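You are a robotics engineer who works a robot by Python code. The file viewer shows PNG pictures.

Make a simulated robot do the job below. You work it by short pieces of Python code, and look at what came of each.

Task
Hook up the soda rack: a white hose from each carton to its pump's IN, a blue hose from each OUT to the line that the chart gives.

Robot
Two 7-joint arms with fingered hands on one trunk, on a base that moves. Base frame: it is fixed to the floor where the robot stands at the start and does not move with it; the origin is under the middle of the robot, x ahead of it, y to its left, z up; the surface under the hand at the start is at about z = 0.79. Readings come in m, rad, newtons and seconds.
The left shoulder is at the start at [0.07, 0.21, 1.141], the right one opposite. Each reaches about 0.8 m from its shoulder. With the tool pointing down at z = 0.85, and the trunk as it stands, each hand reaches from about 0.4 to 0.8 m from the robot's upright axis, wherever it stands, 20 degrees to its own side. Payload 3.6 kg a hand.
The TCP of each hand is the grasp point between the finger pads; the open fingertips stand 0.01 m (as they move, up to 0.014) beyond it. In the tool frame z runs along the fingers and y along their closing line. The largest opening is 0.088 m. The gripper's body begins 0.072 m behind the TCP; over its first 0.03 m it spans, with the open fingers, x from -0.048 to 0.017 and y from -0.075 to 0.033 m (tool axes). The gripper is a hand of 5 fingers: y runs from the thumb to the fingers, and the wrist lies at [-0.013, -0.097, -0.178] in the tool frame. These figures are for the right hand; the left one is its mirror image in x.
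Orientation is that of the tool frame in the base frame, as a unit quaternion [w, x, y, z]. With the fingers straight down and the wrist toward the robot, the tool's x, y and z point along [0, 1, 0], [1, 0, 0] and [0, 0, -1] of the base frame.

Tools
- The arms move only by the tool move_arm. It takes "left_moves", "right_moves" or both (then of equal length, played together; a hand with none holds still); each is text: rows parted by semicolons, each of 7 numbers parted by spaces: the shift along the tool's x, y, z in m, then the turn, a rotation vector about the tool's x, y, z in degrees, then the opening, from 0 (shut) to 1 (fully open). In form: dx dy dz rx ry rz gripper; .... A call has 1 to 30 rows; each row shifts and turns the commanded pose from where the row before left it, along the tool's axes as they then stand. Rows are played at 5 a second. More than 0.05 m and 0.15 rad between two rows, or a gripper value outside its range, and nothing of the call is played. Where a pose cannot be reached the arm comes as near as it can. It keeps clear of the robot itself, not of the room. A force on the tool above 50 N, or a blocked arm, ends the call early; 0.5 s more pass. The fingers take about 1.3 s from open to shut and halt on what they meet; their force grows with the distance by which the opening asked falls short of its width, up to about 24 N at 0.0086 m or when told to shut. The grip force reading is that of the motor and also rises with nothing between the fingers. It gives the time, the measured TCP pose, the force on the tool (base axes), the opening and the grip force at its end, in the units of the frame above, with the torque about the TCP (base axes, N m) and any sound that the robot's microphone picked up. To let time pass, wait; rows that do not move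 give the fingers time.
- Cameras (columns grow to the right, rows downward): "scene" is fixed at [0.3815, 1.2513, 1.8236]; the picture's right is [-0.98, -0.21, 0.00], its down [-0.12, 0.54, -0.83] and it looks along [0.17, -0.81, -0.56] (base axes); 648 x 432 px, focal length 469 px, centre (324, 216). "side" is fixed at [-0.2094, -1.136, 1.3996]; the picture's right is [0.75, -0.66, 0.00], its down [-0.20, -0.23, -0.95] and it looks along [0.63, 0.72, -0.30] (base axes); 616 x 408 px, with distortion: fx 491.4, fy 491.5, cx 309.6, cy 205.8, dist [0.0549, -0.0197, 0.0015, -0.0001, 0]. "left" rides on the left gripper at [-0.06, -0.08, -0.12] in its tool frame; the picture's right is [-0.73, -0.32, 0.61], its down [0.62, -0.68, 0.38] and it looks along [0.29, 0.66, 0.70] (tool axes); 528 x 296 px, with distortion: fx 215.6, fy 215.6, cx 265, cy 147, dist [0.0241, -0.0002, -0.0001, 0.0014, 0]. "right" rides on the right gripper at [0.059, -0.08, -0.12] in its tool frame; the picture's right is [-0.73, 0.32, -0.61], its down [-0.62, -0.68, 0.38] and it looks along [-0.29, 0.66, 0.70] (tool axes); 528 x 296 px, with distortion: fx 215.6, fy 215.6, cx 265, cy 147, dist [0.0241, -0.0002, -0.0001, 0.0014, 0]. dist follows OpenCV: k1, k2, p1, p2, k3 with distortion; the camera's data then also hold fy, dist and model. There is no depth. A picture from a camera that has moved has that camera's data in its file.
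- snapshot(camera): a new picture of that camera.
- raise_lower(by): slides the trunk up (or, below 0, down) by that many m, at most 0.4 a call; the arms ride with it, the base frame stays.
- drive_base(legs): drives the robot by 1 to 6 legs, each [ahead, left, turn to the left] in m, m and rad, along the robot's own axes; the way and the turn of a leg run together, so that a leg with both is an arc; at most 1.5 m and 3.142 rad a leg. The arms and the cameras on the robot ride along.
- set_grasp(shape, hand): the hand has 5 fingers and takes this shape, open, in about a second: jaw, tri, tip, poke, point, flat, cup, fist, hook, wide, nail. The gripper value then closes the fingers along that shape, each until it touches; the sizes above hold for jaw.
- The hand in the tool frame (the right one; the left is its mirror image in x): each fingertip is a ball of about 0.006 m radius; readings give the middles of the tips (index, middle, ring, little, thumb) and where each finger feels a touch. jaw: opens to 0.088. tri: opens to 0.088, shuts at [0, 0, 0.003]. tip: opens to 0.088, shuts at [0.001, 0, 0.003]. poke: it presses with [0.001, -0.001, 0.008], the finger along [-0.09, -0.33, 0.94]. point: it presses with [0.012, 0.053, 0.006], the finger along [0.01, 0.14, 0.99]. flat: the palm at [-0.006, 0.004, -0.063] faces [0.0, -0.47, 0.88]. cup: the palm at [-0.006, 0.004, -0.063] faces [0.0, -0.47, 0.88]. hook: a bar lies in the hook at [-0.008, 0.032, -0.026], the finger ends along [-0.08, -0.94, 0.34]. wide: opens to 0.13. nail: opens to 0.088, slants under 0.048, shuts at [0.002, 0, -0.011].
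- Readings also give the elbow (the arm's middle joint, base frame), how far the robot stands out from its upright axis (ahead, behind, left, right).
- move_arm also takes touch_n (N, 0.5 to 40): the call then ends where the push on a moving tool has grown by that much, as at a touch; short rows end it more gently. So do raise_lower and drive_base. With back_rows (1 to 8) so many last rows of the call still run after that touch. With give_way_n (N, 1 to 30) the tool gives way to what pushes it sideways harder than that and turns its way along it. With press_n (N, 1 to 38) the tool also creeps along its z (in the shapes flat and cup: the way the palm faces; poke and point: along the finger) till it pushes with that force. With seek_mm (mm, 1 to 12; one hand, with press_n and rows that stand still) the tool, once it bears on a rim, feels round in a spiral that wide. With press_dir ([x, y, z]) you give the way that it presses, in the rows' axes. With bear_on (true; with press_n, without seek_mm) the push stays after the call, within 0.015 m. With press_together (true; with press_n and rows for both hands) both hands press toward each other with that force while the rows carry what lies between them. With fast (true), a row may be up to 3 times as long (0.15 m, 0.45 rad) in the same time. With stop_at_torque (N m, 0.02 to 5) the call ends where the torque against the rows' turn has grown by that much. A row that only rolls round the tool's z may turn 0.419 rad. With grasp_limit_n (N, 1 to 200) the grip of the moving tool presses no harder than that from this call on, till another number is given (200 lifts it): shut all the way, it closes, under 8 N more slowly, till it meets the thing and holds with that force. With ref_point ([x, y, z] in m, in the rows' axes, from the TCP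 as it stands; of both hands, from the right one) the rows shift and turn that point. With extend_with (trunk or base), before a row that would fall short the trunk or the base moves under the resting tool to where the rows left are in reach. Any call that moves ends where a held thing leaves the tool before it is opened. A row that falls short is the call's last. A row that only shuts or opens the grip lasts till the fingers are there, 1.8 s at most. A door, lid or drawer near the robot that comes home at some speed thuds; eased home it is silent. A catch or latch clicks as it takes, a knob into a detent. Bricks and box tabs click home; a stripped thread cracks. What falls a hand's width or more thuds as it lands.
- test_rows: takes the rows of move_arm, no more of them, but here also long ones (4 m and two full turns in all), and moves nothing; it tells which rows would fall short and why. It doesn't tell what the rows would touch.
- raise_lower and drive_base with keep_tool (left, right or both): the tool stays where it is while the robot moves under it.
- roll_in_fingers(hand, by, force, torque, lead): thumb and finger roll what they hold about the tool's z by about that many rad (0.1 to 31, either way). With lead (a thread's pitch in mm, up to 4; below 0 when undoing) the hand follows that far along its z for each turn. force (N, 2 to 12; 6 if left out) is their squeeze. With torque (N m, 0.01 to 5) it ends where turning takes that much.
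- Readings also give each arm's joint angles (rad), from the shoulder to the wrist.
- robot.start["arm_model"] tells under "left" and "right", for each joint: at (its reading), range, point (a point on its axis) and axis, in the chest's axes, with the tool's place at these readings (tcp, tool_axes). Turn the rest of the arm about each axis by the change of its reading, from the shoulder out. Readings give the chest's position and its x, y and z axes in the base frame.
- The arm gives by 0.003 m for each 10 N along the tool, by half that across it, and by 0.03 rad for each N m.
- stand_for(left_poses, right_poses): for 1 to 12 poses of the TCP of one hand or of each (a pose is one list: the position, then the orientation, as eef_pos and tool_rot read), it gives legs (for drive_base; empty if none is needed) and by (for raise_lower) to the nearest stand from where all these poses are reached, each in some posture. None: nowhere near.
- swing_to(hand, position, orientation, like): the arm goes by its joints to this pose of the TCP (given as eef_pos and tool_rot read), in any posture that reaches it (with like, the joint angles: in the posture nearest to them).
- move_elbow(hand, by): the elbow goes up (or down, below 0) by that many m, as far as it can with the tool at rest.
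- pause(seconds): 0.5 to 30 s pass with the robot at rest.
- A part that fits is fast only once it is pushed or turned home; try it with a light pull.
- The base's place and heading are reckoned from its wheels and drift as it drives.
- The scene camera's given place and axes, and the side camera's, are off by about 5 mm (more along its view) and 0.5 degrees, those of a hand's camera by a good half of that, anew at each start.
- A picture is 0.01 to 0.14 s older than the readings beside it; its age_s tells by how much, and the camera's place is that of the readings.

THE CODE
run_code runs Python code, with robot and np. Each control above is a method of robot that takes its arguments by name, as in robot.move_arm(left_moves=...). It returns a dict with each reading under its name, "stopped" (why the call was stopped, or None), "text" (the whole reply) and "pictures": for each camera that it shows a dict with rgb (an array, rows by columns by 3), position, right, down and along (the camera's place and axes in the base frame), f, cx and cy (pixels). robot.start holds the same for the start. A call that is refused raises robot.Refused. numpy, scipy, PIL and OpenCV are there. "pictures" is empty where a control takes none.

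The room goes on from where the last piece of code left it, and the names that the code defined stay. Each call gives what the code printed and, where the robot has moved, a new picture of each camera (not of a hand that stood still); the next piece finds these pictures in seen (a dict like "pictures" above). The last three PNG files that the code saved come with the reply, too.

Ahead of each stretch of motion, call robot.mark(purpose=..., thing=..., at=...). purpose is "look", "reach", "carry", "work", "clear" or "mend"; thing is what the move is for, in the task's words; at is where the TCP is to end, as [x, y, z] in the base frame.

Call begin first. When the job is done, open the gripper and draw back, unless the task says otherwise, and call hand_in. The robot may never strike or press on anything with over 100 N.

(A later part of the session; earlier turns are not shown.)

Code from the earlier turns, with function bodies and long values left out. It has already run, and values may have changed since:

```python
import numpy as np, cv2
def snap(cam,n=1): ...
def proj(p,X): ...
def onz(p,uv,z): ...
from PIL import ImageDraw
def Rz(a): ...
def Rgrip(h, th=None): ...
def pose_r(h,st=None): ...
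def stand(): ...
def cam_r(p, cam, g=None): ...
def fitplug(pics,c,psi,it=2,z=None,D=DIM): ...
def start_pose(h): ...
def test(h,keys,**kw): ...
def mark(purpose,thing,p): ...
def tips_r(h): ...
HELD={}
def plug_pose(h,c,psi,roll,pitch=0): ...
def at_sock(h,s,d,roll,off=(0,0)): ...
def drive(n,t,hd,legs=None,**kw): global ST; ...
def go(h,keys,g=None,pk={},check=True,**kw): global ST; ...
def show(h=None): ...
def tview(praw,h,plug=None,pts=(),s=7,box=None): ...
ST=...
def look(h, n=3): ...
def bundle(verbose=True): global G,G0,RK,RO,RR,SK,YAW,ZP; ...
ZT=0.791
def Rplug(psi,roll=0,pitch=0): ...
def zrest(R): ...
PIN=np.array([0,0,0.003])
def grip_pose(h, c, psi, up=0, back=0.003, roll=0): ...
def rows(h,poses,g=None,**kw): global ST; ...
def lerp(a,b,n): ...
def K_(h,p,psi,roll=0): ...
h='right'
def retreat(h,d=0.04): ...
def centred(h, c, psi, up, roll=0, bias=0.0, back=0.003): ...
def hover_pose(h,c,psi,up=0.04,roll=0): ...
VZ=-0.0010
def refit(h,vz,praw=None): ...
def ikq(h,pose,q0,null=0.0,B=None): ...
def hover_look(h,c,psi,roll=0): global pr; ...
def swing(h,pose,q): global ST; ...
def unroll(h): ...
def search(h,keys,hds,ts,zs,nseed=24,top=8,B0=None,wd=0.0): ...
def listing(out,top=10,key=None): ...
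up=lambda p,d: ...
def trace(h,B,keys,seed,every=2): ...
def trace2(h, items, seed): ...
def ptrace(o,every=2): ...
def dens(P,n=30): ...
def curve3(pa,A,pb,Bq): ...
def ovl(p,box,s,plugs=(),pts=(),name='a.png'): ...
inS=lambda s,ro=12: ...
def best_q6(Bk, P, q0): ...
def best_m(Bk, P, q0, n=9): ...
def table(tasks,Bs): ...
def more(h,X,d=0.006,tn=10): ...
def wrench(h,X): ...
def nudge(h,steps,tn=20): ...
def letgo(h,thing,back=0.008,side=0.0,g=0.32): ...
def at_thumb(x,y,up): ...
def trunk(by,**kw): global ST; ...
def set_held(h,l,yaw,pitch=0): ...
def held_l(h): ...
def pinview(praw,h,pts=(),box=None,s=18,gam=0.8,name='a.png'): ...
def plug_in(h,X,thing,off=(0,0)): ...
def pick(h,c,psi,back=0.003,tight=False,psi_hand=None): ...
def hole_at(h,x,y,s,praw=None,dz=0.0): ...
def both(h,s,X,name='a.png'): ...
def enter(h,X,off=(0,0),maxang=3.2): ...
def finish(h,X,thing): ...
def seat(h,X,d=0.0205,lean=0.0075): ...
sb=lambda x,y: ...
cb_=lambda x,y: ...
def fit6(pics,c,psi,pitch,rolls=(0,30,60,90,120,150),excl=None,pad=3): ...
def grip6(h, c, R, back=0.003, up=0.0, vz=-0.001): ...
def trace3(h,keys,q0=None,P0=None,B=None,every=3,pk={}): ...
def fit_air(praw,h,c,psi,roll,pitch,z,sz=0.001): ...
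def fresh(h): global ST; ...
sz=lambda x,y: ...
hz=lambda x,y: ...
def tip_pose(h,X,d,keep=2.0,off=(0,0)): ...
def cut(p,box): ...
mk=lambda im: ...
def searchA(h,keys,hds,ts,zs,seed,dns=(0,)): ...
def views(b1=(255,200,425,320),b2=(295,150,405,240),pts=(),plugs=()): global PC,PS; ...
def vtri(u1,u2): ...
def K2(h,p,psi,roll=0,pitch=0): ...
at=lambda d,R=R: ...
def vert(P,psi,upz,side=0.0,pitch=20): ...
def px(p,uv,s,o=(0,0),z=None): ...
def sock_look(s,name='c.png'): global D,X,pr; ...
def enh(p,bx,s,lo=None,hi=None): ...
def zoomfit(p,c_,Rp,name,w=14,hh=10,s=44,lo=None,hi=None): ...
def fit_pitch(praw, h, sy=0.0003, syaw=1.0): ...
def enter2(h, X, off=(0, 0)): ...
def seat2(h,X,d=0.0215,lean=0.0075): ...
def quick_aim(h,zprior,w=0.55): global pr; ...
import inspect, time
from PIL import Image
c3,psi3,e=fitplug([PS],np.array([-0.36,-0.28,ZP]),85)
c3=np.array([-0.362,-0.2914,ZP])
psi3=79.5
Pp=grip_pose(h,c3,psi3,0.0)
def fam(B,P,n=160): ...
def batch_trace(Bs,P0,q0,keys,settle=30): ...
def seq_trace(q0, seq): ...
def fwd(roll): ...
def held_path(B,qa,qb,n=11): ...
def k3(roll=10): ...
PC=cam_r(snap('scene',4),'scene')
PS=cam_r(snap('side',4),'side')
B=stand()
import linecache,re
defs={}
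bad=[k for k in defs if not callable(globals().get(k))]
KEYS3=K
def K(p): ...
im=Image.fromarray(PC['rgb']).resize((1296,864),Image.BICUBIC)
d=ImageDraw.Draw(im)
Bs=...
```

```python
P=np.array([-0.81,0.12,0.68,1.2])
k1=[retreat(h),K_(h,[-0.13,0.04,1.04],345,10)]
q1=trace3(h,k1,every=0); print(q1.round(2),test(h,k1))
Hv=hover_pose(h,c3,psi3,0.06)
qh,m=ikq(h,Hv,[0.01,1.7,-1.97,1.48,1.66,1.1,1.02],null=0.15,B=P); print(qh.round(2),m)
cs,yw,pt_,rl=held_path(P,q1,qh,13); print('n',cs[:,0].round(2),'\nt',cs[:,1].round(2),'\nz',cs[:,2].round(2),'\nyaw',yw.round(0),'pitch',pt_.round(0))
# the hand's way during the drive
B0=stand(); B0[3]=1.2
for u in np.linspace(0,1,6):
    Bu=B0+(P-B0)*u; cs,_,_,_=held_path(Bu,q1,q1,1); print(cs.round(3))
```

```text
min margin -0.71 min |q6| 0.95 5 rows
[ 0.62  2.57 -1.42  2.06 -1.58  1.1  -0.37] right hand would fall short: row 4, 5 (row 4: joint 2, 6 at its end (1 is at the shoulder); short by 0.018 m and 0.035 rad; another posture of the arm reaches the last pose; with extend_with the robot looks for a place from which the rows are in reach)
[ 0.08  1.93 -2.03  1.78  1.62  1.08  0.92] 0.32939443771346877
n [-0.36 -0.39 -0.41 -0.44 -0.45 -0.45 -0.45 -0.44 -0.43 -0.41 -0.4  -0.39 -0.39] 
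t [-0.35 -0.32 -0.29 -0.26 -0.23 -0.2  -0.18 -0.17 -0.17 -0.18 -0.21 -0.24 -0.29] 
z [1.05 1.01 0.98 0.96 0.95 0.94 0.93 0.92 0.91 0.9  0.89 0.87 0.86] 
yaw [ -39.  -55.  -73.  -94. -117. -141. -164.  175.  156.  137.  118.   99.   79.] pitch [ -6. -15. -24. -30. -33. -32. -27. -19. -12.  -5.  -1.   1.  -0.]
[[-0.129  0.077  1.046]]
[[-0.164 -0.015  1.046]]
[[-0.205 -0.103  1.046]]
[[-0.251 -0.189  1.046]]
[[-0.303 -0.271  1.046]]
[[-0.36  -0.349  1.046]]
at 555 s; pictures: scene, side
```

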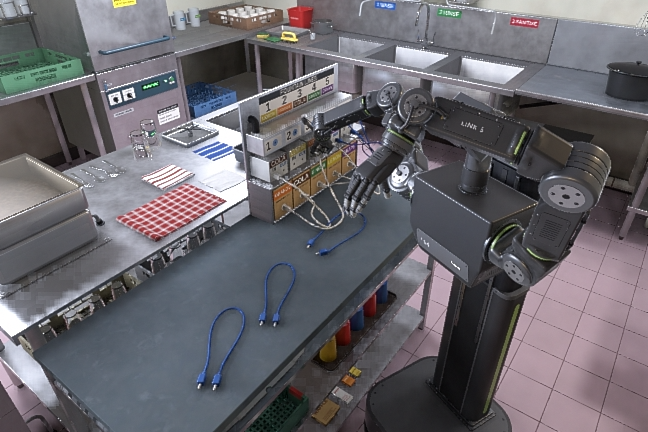

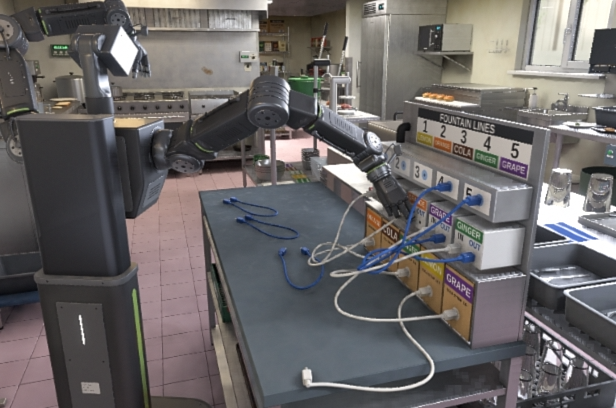

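```python
k1=[retreat(h,0.035),K_(h,[-0.12,0.035,1.012],345,12)]
trace3(h,k1,every=0)
mark('clear','white hose of the ORANGE carton',k1[-1][0])
if go(h,k1,g=0.3):
    mark('reach','white hose of the LEMON carton',Hv[0])
    trunk(1.2-stand()[3])
    drive(*P[:3]); show(h)
    q1=np.array(ST['right_joint angles']); B=stand()
    qh,m=ikq(h,Hv,[0.01,1.7,-1.97,1.48,1.66,1.1,1.02],null=0.15); print(qh.round(2),m)
    cs,yw,pt_,rl=held_path(B,q1,qh,13); print('n',cs[:,0].round(2),'\nt',cs[:,1].round(2),'\nz',cs[:,2].round(2),'\nyaw',yw.round(0),'pitch',pt_.round(0))
```

```text
min margin -0.36 min |q6| 0.94 5 rows
NOT MOVED: right hand would fall short: row 5 (row 5: joint 2, 6 at its end (1 is at the shoulder); short by 0.016 m and 0.035 rad; another posture of the arm reaches the last pose; with extend_with the robot looks for a place from which the rows are in reach)
at 555 s; pictures: scene, side
```

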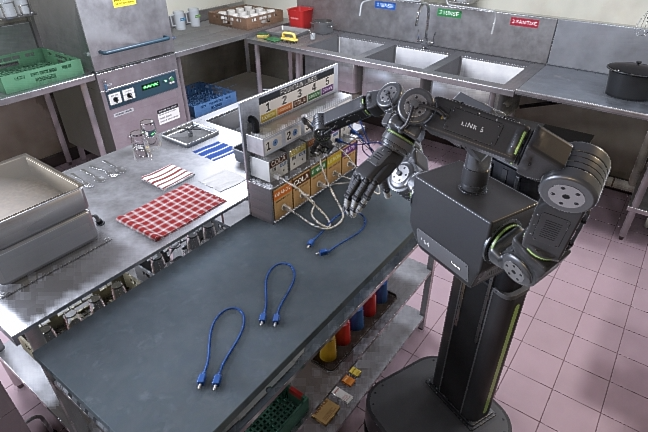

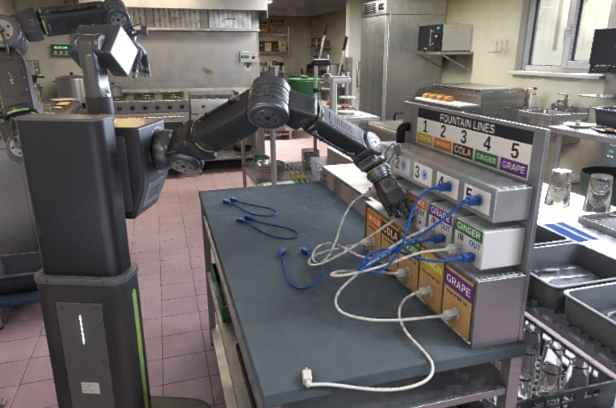

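```python
for p_,ps_,ro_ in [([-0.11,0.035,1.0],345,5),([-0.11,0.06,1.005],335,5),([-0.10,0.03,1.005],345,0),([-0.12,0.04,1.005],335,0)]:
    k1=[retreat(h,0.03),K_(h,p_,ps_,ro_)]; q_=trace3(h,k1,every=0); print(p_,q_.round(2),test(h,k1)[:80])
```

```text
min margin 0.03 min |q6| 0.95 4 rows
[-0.11, 0.035, 1.0] [ 0.48  2.54 -1.46  1.99 -1.65  1.03 -0.25] every row is in reach
  min margin 0.07 min |q6| 0.95 5 rows
[-0.11, 0.06, 1.005] [ 0.37  2.5  -1.34  1.95 -1.48  1.13 -0.13] every row is in reach
  min margin 0.06 min |q6| 0.95 4 rows
[-0.1, 0.03, 1.005] [ 0.42  2.5  -1.43  1.94 -1.65  1.07 -0.25] every row is in reach
  min margin 0.06 min |q6| 0.95 6 rows
[-0.12, 0.04, 1.005] [ 0.3   2.5  -1.38  1.96 -1.5   1.11 -0.14] every row is in reach
at 555 s; pictures: scene, side
```

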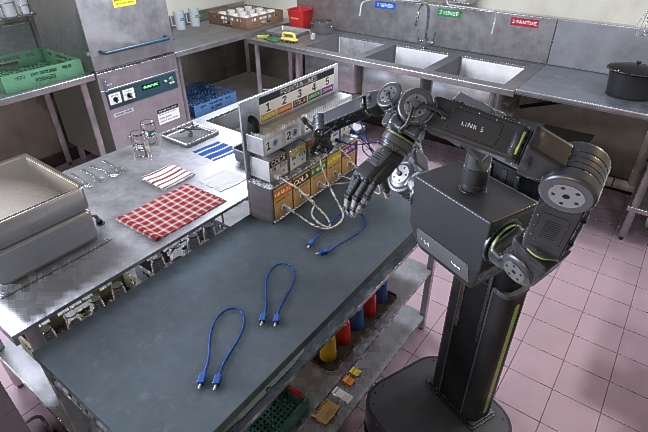

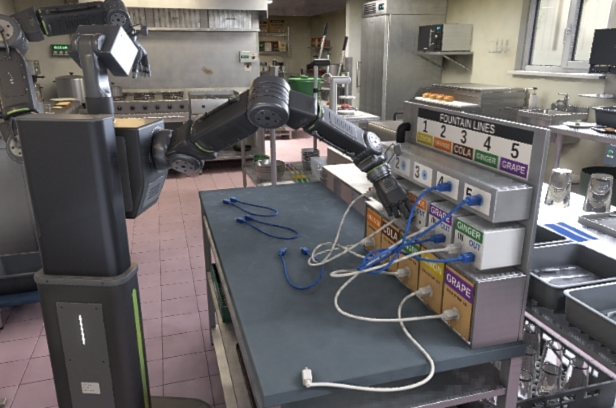

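```python
k1=[retreat(h,0.03),K_(h,[-0.125,0.045,1.007],332,0)]
mark('clear','white hose of the ORANGE carton',k1[-1][0])
if go(h,k1,g=0.3):
    mark('reach','white hose of the LEMON carton',Hv[0])
    trunk(1.2-stand()[3])
    drive(*P[:3]); show(h)
    q1=np.array(ST['right_joint angles']); B=stand()
    qh,m=ikq(h,Hv,[0.01,1.7,-1.97,1.48,1.66,1.1,1.02],null=0.15); print(qh.round(2),m)
    cs,yw,pt_,rl=held_path(B,q1,qh,13); print('n',cs[:,0].round(2),'\nt',cs[:,1].round(2),'\nz',cs[:,2].round(2),'\nyaw',yw.round(0),'pitch',pt_.round(0))
```

```text
go 6 rows; off mm [ 0.9 -0.4 -0.9] deg [-0.13 -0.19  0.36]
right p [-0.1252  0.0452  1.0088] F [-0.2  0.2  0.6] w 0.028 gf 0.0 q [ 0.4   2.49 -1.36  1.96 -1.53  1.23 -0.1 ] t 557.0
right p [-0.1238  0.0455  1.0611] F [-0.4  0.1 -0.7] w 0.028 gf 0.0 q [ 0.39  2.49 -1.37  1.96 -1.53  1.23 -0.1 ] t 558.3
[-0.749  0.27   1.183  1.2  ]
drove [[-0.159, -0.041, -0.503]] stand [-0.812  0.121  0.682  1.2  ] None
right p [-0.3724 -0.3792  1.0621] F [ 0.2  0.4 -0.8] w 0.028 gf 0.2 q [ 0.39  2.49 -1.37  1.96 -1.53  1.23 -0.1 ] t 560.6
[ 0.08  1.93 -2.03  1.77  1.62  1.09  0.93] 0.3285330017441137
n [-0.37 -0.41 -0.44 -0.46 -0.47 -0.47 -0.47 -0.46 -0.44 -0.42 -0.4  -0.39 -0.39] 
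t [-0.38 -0.35 -0.32 -0.29 -0.25 -0.22 -0.2  -0.18 -0.18 -0.19 -0.21 -0.24 -0.29] 
z [1.06 1.02 0.99 0.97 0.95 0.94 0.93 0.92 0.91 0.9  0.89 0.87 0.86] 
yaw [ -56.  -73.  -90. -109. -129. -149. -169.  172.  154.  135.  116.   98.   79.] pitch [  0.  -7. -14. -18. -20. -19. -15. -11.  -6.  -2.   1.   1.  -0.]
at 561 s; pictures: scene, right, left, side
```

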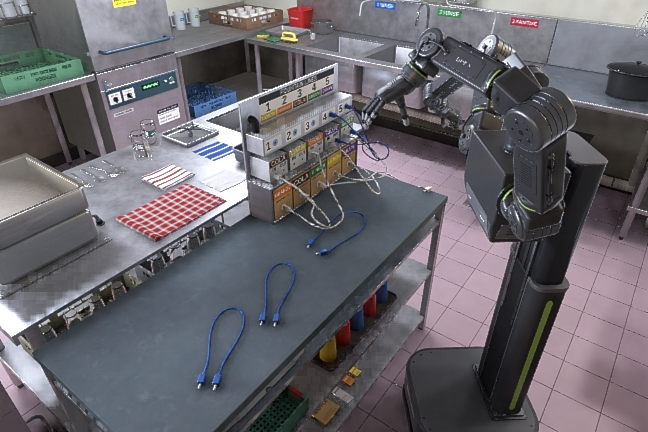

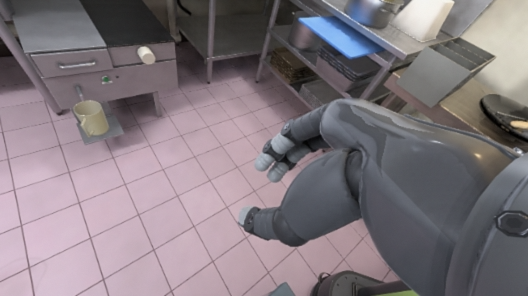

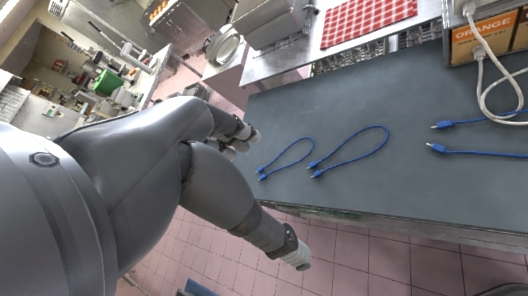

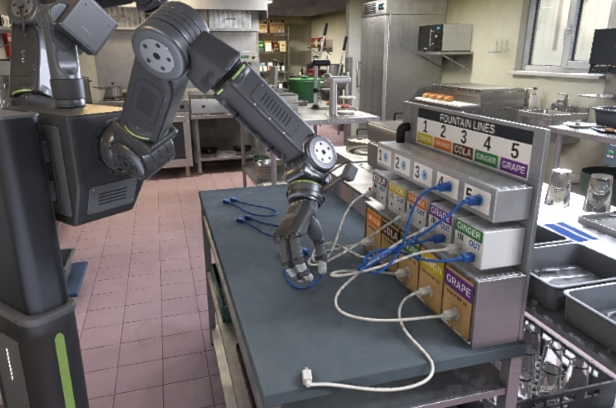

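```python
views((255,180,480,400),(270,110,440,265))
c3,psi3,e=fitplug([PS,PC],c3,psi3); print(c3,psi3,e)
```

```text
scales (255, 180) 6 (270, 110) 8
Traceback (most recent call last):
  File "code291", line 2, in <module>
    c3,psi3,e=fitplug([PS,PC],c3,psi3); print(c3,psi3,e)
              ~~~~~~~^^^^^^^^^^^^^^^^^
  File "code16", line 9, in fitplug
    vs=[View(p,np.r_[x[:2],z],Rz(x[2])) for p in pics]
        ~~~~^^^^^^^^^^^^^^^^^^^^^^^^^^^
  File "code6", line 35, in __init__
    cv=cover(p,s.box,c,R,D); m=(cv[...,[0,2,3,4]].sum(-1)>0.3).astype(np.uint8)
  File "code6", line 22, in cover
    lab=np.full((h*SS,w*SS),255,np.uint8)
TypeError: only integer scalar arrays can be converted to a scalar index
at 561 s; pictures: a.png, b.png
```

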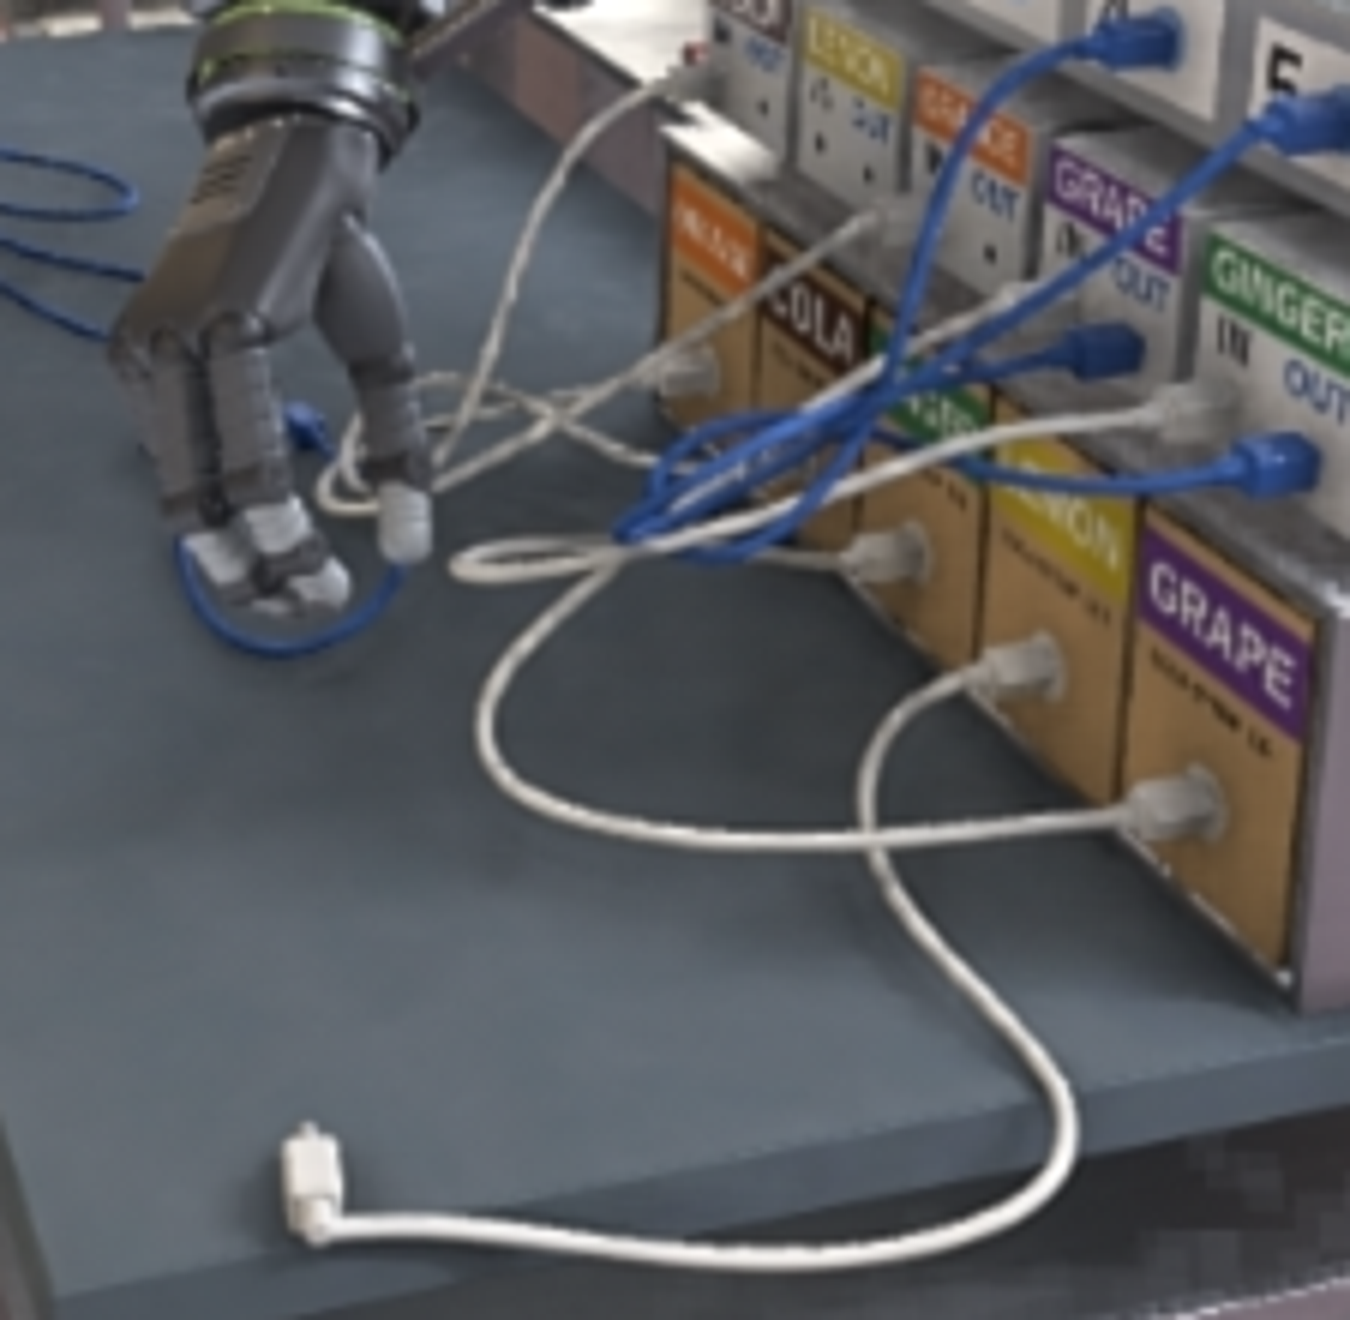

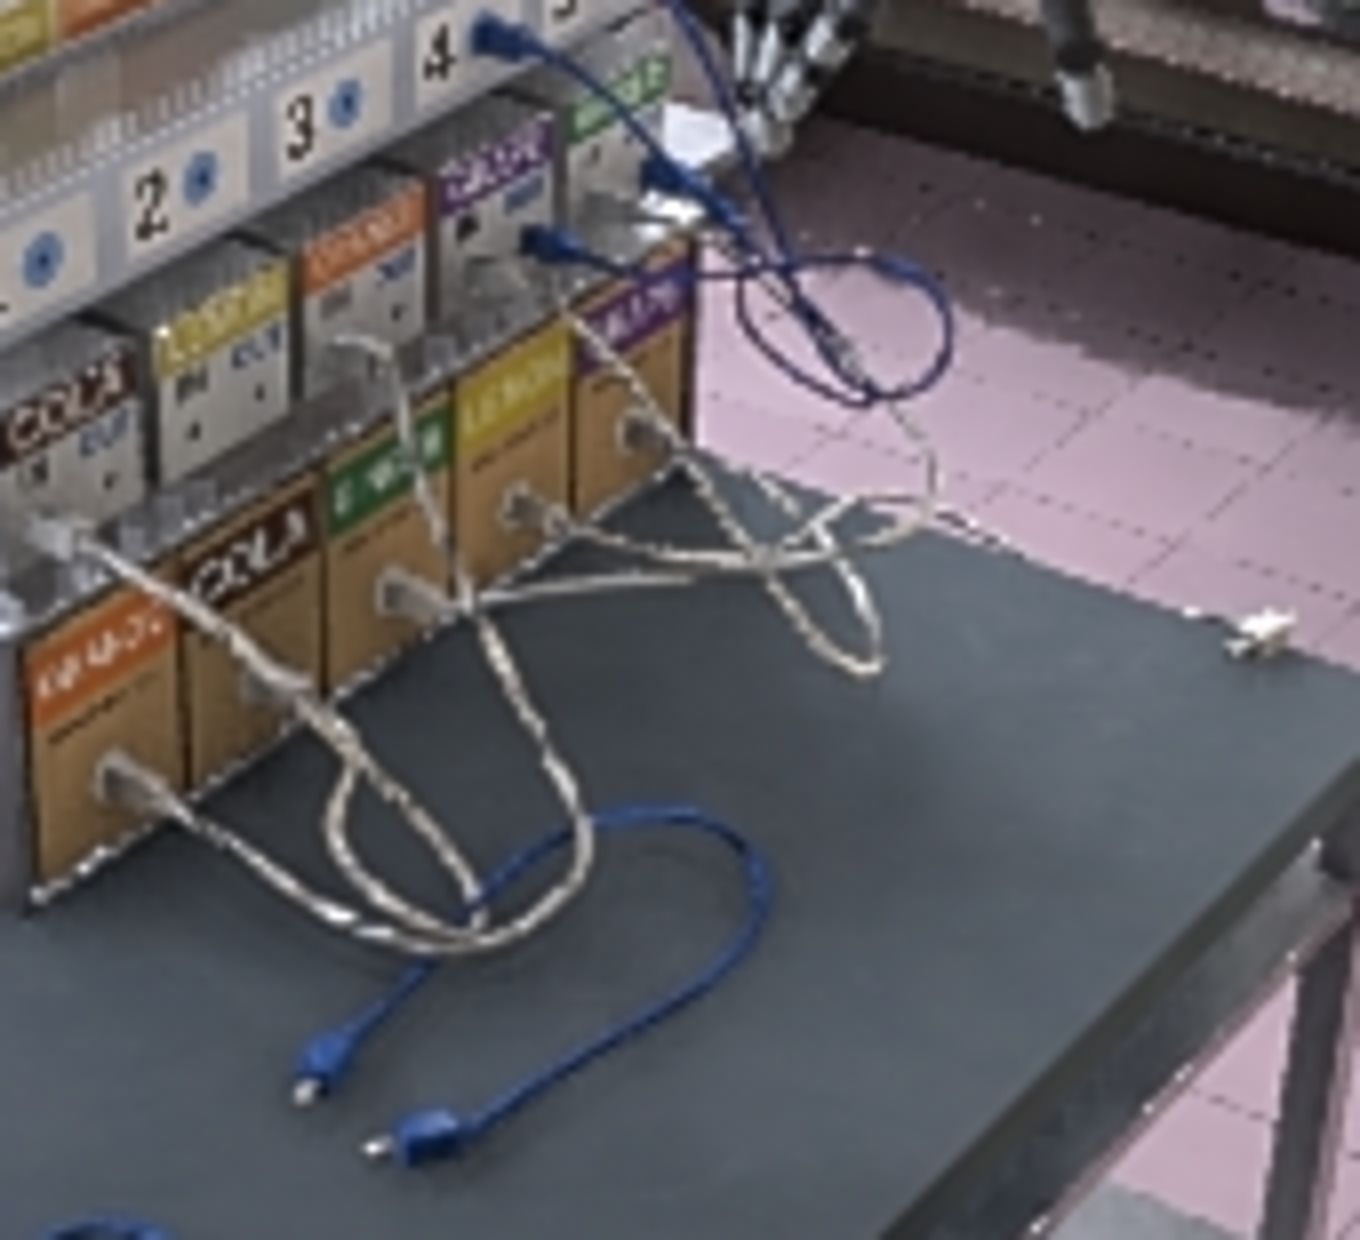

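```python
import ast,dis,types
def gl(co):
    s_={i.argval for i in dis.get_instructions(co) if i.opname=='LOAD_GLOBAL'}
    for k in co.co_consts:
        if isinstance(k,types.CodeType): s_|=gl(k)
    return s_
used={}
for nm,f_ in list(globals().items()):
    fs=[f_] if isinstance(f_,types.FunctionType) else ([v for v in vars(f_).values() if isinstance(v,types.FunctionType)] if isinstance(f_,type) and nm=='View' else [])
    for g_ in fs:
        if g_.__code__.co_filename.startswith('code'):
            for n_ in gl(g_.__code__): used.setdefault(n_,[]).append(nm)
newly=set()
for i_ in range(258,293):
    src=''.join(linecache.getlines(f'code{i_}'))
    if not src: continue
    for nd in ast.parse(src).body:
        if isinstance(nd,ast.FunctionDef): newly.add(nd.name); continue
        for w_ in ast.walk(nd):
            if isinstance(w_,ast.Name) and isinstance(w_.ctx,ast.Store): newly.add(w_.id)
for n_ in sorted(newly&set(used)): print(n_,used[n_][:8])
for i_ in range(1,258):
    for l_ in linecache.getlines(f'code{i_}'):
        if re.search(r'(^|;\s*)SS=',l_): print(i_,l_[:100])
```

```text
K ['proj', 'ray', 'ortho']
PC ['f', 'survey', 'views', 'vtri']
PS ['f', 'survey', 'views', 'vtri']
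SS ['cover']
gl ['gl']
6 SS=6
at 561 s; pictures: none, as the robot has not moved
```

```python
SS=6
c3,psi3,e=fitplug([PS,PC],c3,psi3); print(c3,psi3,e)
Hv=hover_pose(h,c3,psi3,0.05)
qh,m=ikq(h,Hv,qh,null=0.15); print(qh.round(2),m)
mark('reach','white hose of the LEMON carton',grip_pose(h,c3,psi3)[0])
swing(h,Hv,qh)
pr=look(h); pt,R=pose_r(h); tview(pr,h,(R.T@(c3-pt),R.T@Rplug(psi3,0)),s=5).save('a.png')
```

```text
[-0.3619 -0.2915  0.7982] 79.72055499524647 25.91109410877388
[ 0.12  1.9  -2.05  1.73  1.62  1.07  0.94] 0.348077659271234
swing off mm [-0.4 -0.6  1.2] [0.1 0.3 0.2]
right p [-0.3838 -0.2926  0.8521] F [-0.  -0.4  0.2] w 0.028 gf 0.1 q [ 0.12  1.9  -2.05  1.74  1.62  1.08  0.93] t 564.0
at 564 s; pictures: scene, right, side, a.png
```

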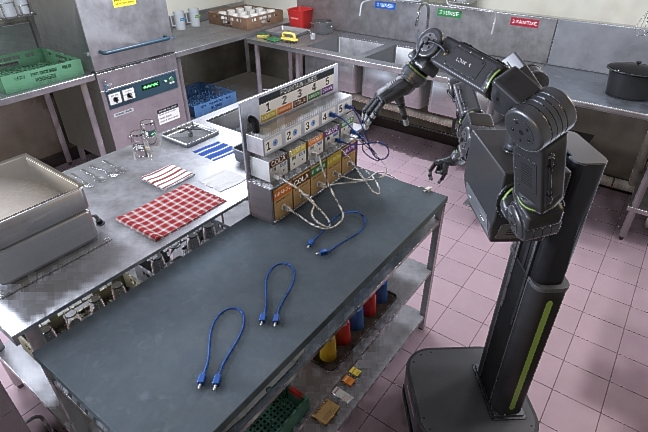

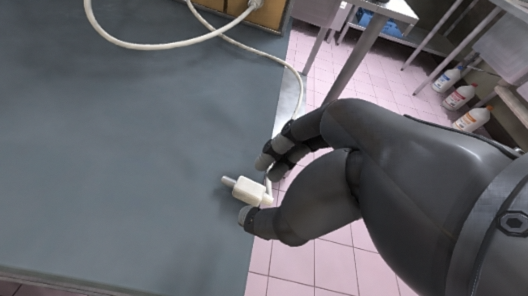

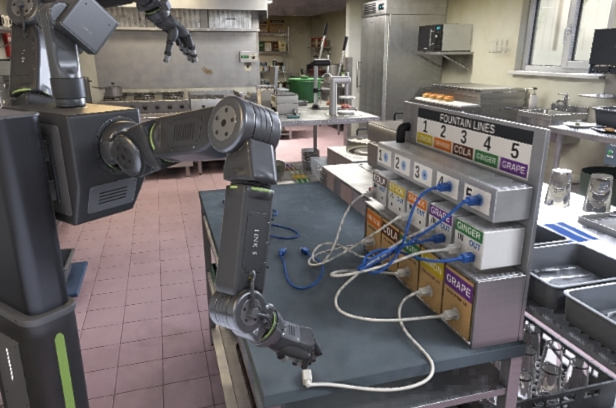

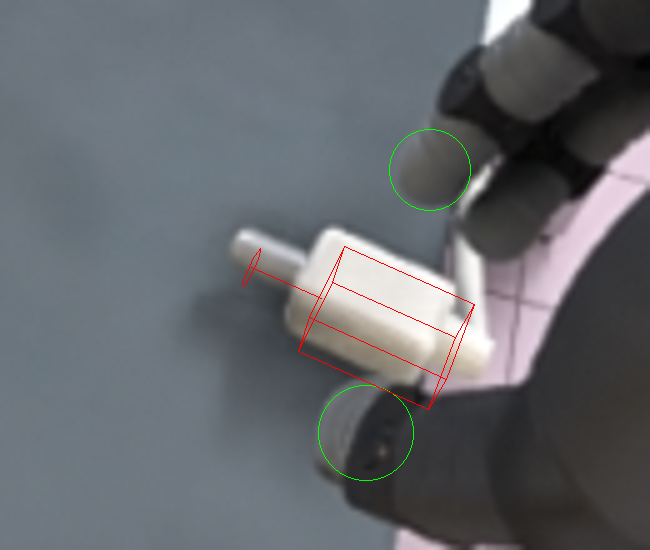

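```python
c,psi=hover_look(h,c3+[0.002,0.004,0],psi3)
c,psi=hover_look(h,c,psi)
tview(pr,h,(R.T@(c-pt),R.T@Rplug(psi,0)),s=9).save('a.png')
p_=cam_r(pr,h)
print(onz(p_,[(275,120),(262,190),(246,290)],ZT).round(4))
```

```text
table fit shift mm [ 1.9 -0.1 -0.2] psi 77.5 e 22.5
[-0.358  -0.2876  0.798 ] 77.5 [ 19.8  19.5 -20.2]
table fit shift mm [0.1 0.1 0. ] psi 77.7 e 23.3
[-0.3579 -0.2876  0.798 ] 77.7 [ 19.8  19.5 -20.2]
[[-0.2449 -0.3009  0.791 ]
 [-0.3499 -0.3011  0.791 ]
 [-0.4336 -0.303   0.791 ]]
at 564 s; pictures: a.png
```

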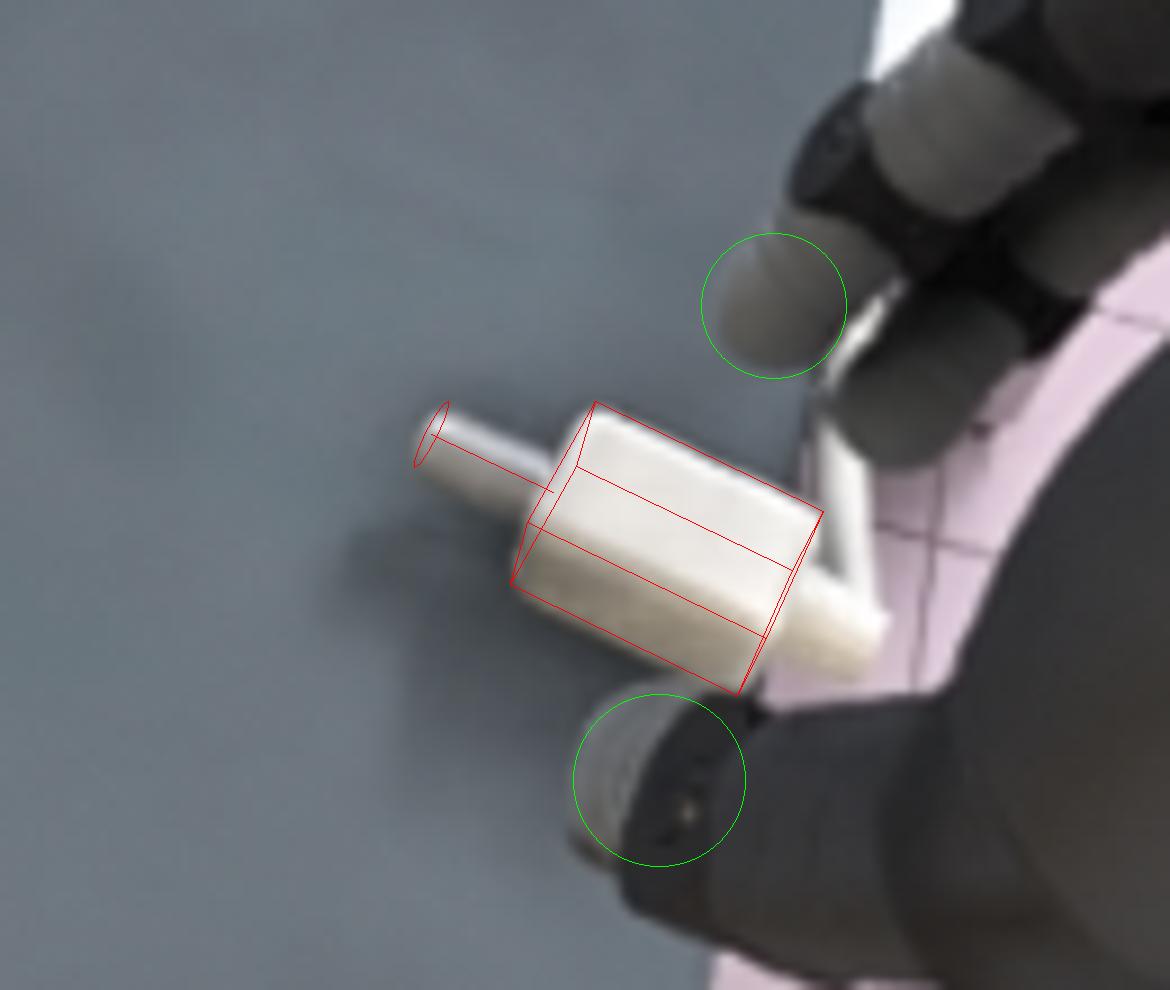

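```python
PS=cam_r(snap('side',6),'side')
dz=np.array([c[0]-c3[0],c[1]-c3[1],0]); print(dz)
i=enh(PS,(295,355,375,400),18,0,255); i.save('a.png')
Image.fromarray(pr['rgb']).crop((235,40,335,220)).resize((700,1260),Image.BICUBIC).save('b.png')
```

```text
[0.004 0.004 0.   ]
at 564 s; pictures: a.png, b.png
```

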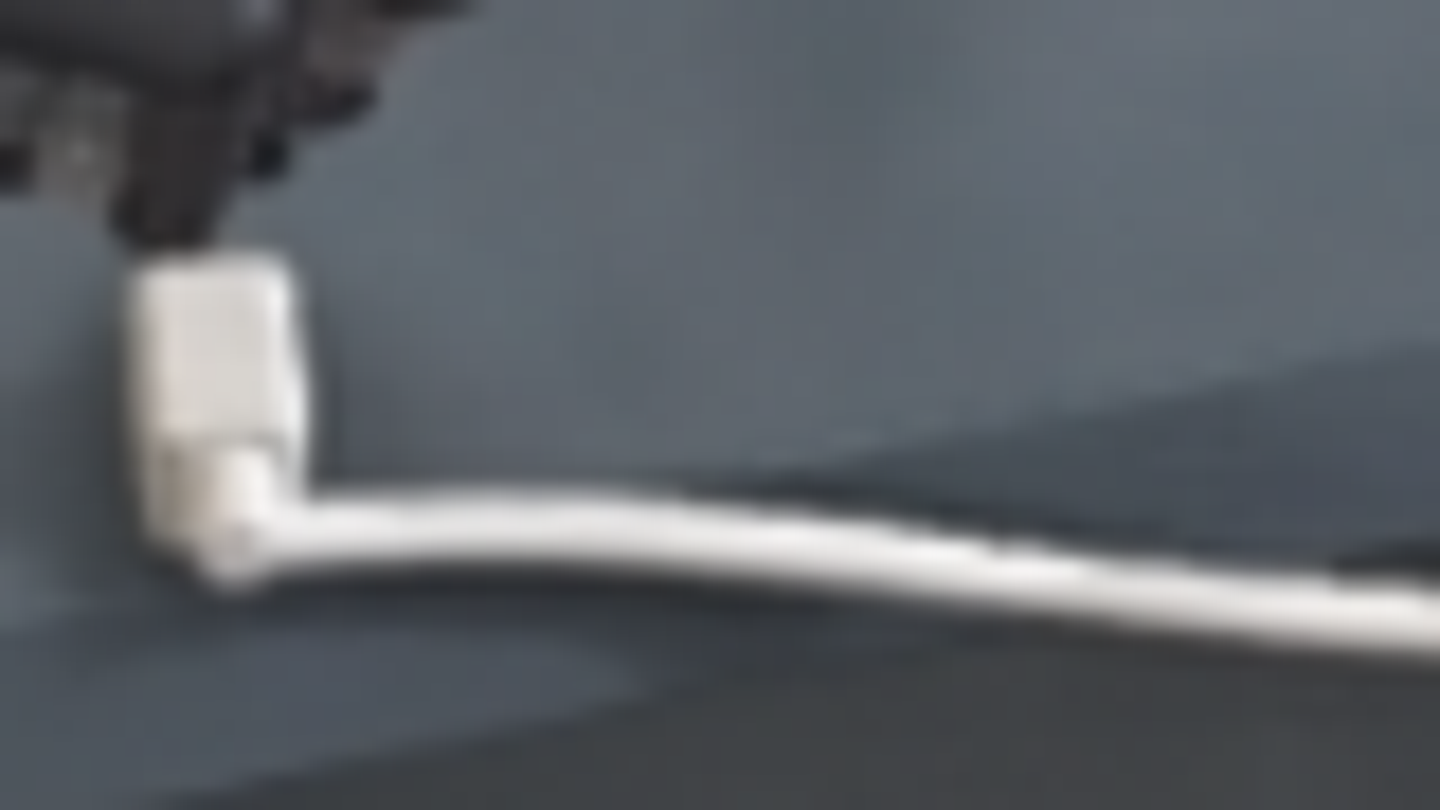

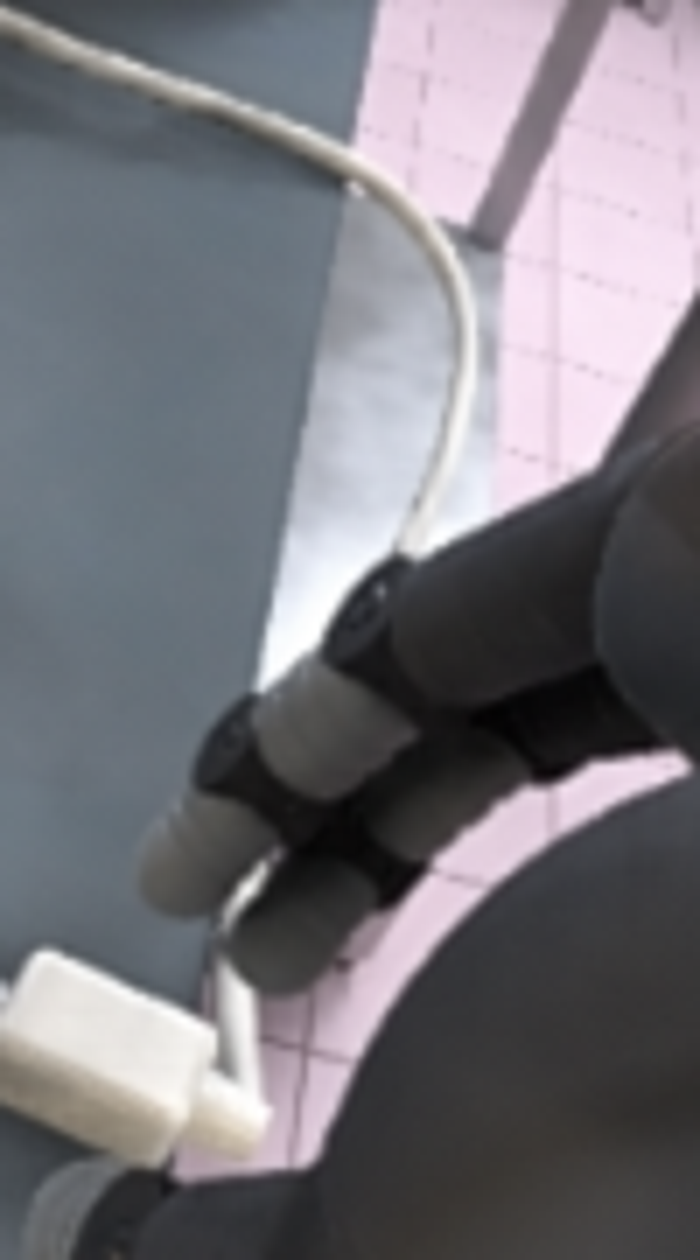

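```python
PS2=dict(PS); PS2['position']=PS['position']+dz
hA=[(235+(x+0.5)/7-0.5,40+(y+0.5)/7-0.5) for x,y in [(250,1125),(242,1060),(234,1000),(228,950),(240,905),(265,870),(415,540),(465,350)]]
sB=[(295+(x+0.5)/18-0.5,355+(y+0.5)/18-0.5) for x,y in [(225,548),(320,537),(450,527),(600,528),(800,542),(1000,570),(1200,597),(1440,620)]]+[(255+760/6,180+1252/6),(255+1000/6,180+1205/6),(255+1068/6,180+1120/6)]
C_=curve3(p_,hA,PS2,sB); print(((C_-c)@Rplug(psi,0)*1000).round(1))
```

```text
[-0.362 -0.31   0.797] 0.1 0
[-0.351 -0.308  0.795] 0.0 1
[-0.34  -0.306  0.792] 0.1 1
[-0.33  -0.304  0.788] 0.0 2
[-0.32  -0.305  0.787] 0.2 3
[-0.311 -0.308  0.786] 0.1 3
[-0.207 -0.331  0.773] 0.8 8
[-0.139 -0.337  0.778] 0.5 9
[[ -22.4   -1.    -0.6]
 [ -18.2  -11.    -3.2]
 [ -13.8  -21.4   -6.3]
 [ -10.   -31.1   -9.8]
 [  -8.8  -40.8  -11.3]
 [ -10.1  -49.8  -11.8]
 [  -9.9 -156.8  -24.7]
 [  -1.5 -224.3  -20.3]]
at 564 s; pictures: none, as the robot has not moved
```

```python
a=start_pose(h); Cc=lambda up_,bias,bk: centred(h,c,psi,up_,0,bias,bk)
m_=Cc(0.020,0.002,0.001); b_=Cc(0.007,0.0035,0.001); e_=Cc(-0.0005,0.004,0.002)
n=int(np.ceil(np.linalg.norm(m_[0]-a[0])/0.005))
rows(h,lerp(a,m_,n)+lerp(m_,b_,3)+lerp(b_,e_,3),touch_n=3.0)
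print((tips_r(h)[[0,1,4],2]-ZT).round(4))
c,psi=hover_look(h,c,psi); pt,R=pose_r(h); l=Rgrip(h)@(R.T@(c-pt)-PIN); print('plug in grip axes',l.round(4))
tview(pr,h,(R.T@(c-pt),R.T@Rplug(psi,0)),s=9).save('a.png')
PS=cam_r(snap('side',4),'side'); zoomfit(PS,c-dz,Rplug(psi,0),'b.png',w=24,hh=20,s=20,hi=255)
```

```text
right p [-0.3616 -0.2904  0.8041] F [0.5 0.5 1.8] w 0.0279 gf 0.1 q [ 0.15  1.76 -2.03  1.62  1.73  1.03  0.92] t 567.5
   tips [[6.8, 19.8, 3.5], [0.2, -20.2, 2.6]] touch [[-10.9, 17.7, 10.6]]
  EXTRA: ["stopped in row 14 (right hand): the force on the tool changed by as much as was asked; the commanded pose now lies on the row's line, as far along as the tool got"]
[0.0129 0.0069 0.0107]
table fit shift mm [-2.1 -0.1  0. ] psi 80.2 e 23.5
[-0.36   -0.2877  0.798 ] 80.2 [ 19.8  19.4 -20.2]
plug in grip axes [ 0.0013 -0.0003 -0.0028]
at 569 s; pictures: scene, right, side, a.png, b.png
```

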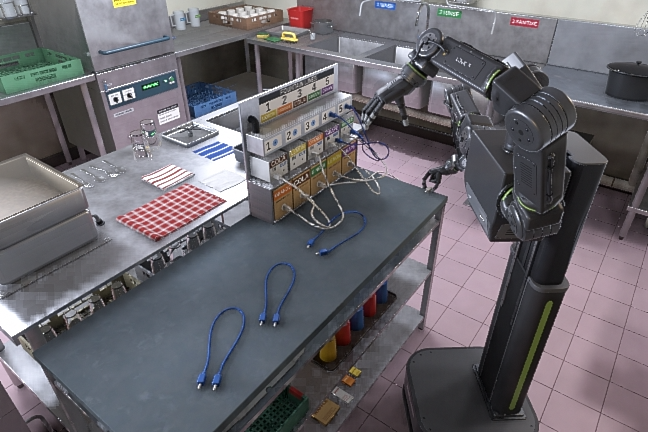

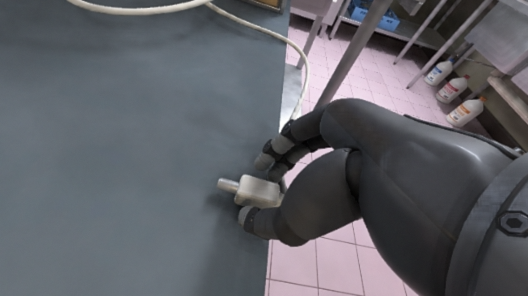

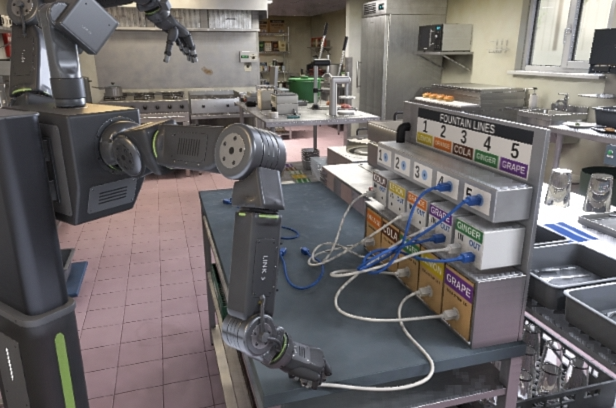

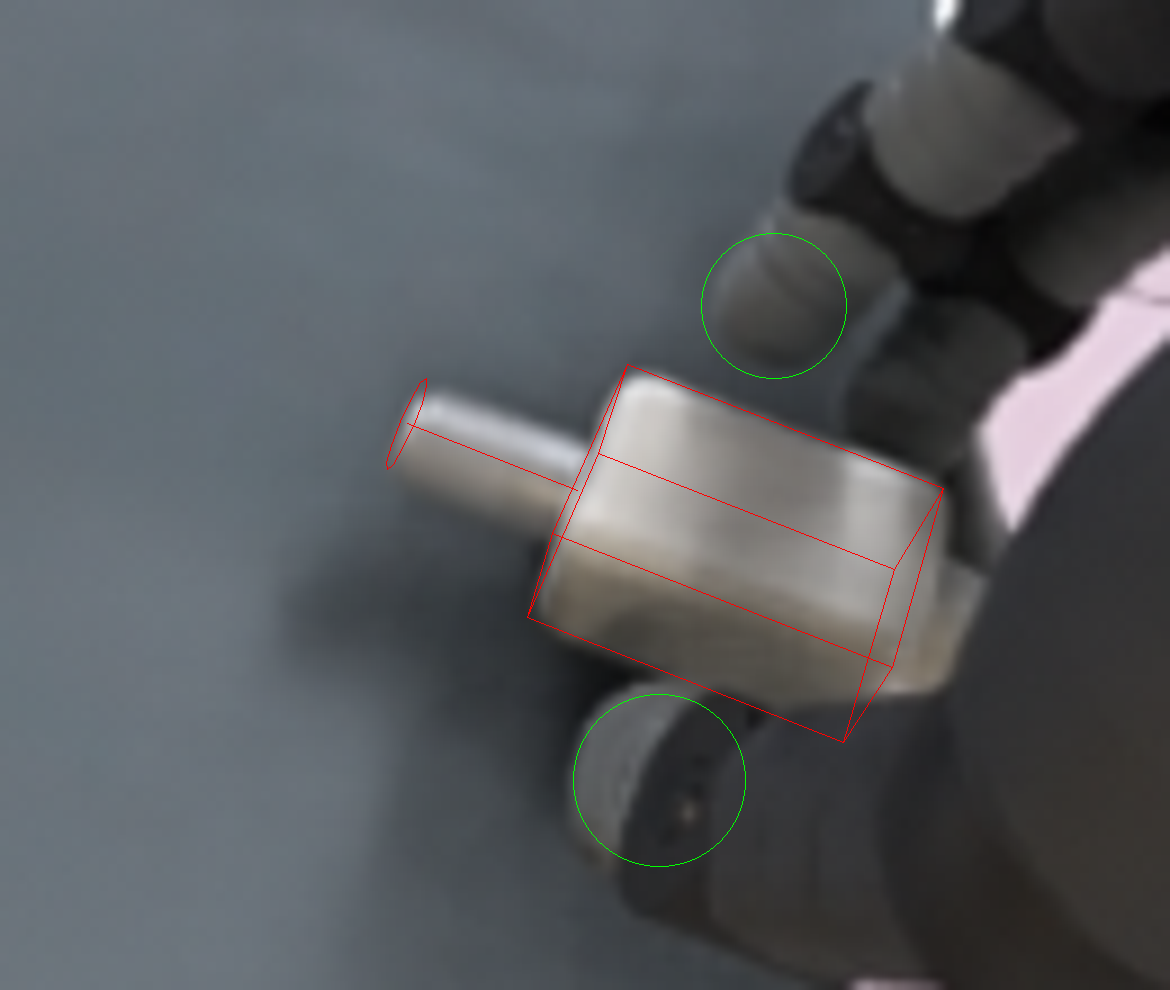

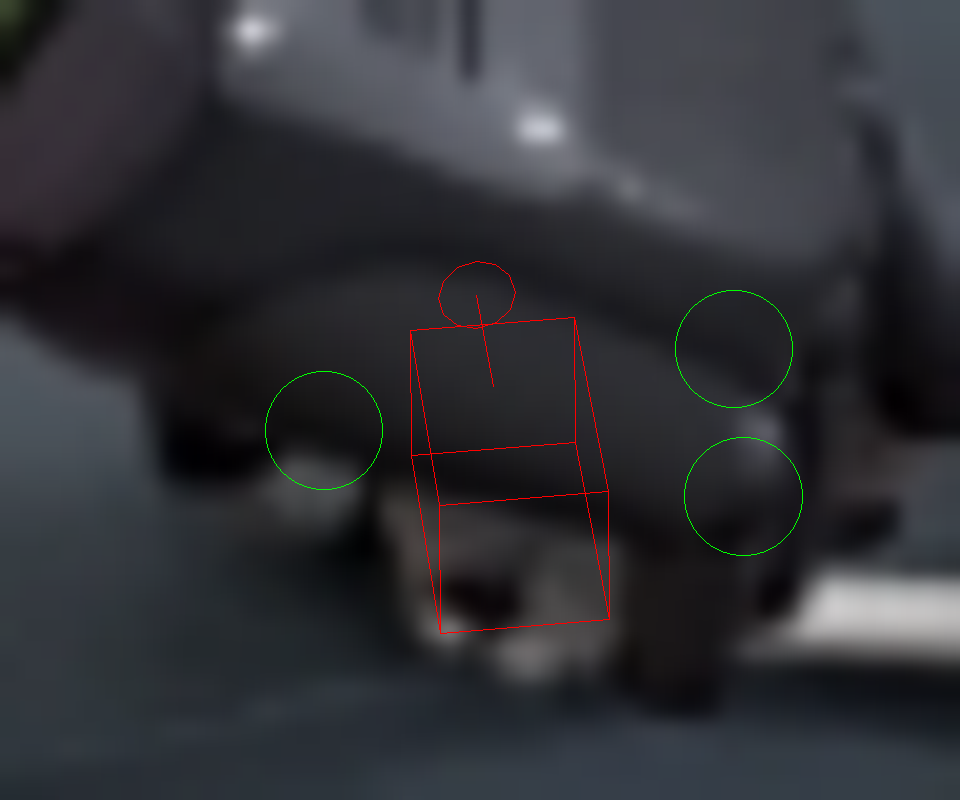

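```python
a=start_pose(h); b_=(a[0]+Rz(np.radians(psi))@[-0.0015,0,0],a[1])
rows(h,[b_,b_],g=0.0,grasp_limit_n=20)
def after_close(h,c,name='a.png',flat=True):
    global pr
    pr=look(h); pt,R=pose_r(h); N=Rgrip(h).T; ft=np.array(ST[h+'_fingertips']); mid=((ft[0]+ft[1])/2+ft[4])/2
    c=np.array(c,float); c[2]=zrest(R@N)+0.0015; ct=R.T@(c-pt); ct[1]=mid[1]; l=N.T@(ct-PIN); print('from table',(l*1000).round(1))
    HELD[h]=(ct,N); refit(h,0.3*l[2]+0.7*VZ if flat else l[2]); tview(pr,h,HELD[h],s=9).save(name)
after_close(h,c); unroll(h)
```

```text
right p [-0.3626 -0.2911  0.8034] F [0.3 0.  1.5] w 0.0125 gf 11.1 q [ 0.15  1.76 -2.04  1.62  1.73  1.03  0.92] t 569.9
   tips [[7.0, 11.9, 4.1], [0.1, -16.0, 2.9]] touch [[6.6, 7.2, 4.0], [-9.7, 10.4, 7.5], [-1.1, -9.6, 2.8]]
from table [ 2.3  1.9 -1. ]
held: centre [ 0.7  2.2 -1. ] tip [28.3  1.5 -1.1] roll/pitch/yaw [ 5.6  0.1 -1.5] change [-1.6  0.3 -0.   5.6  0.1 -1.5] e 26.8
at 570 s; pictures: scene, right, side, a.png
```

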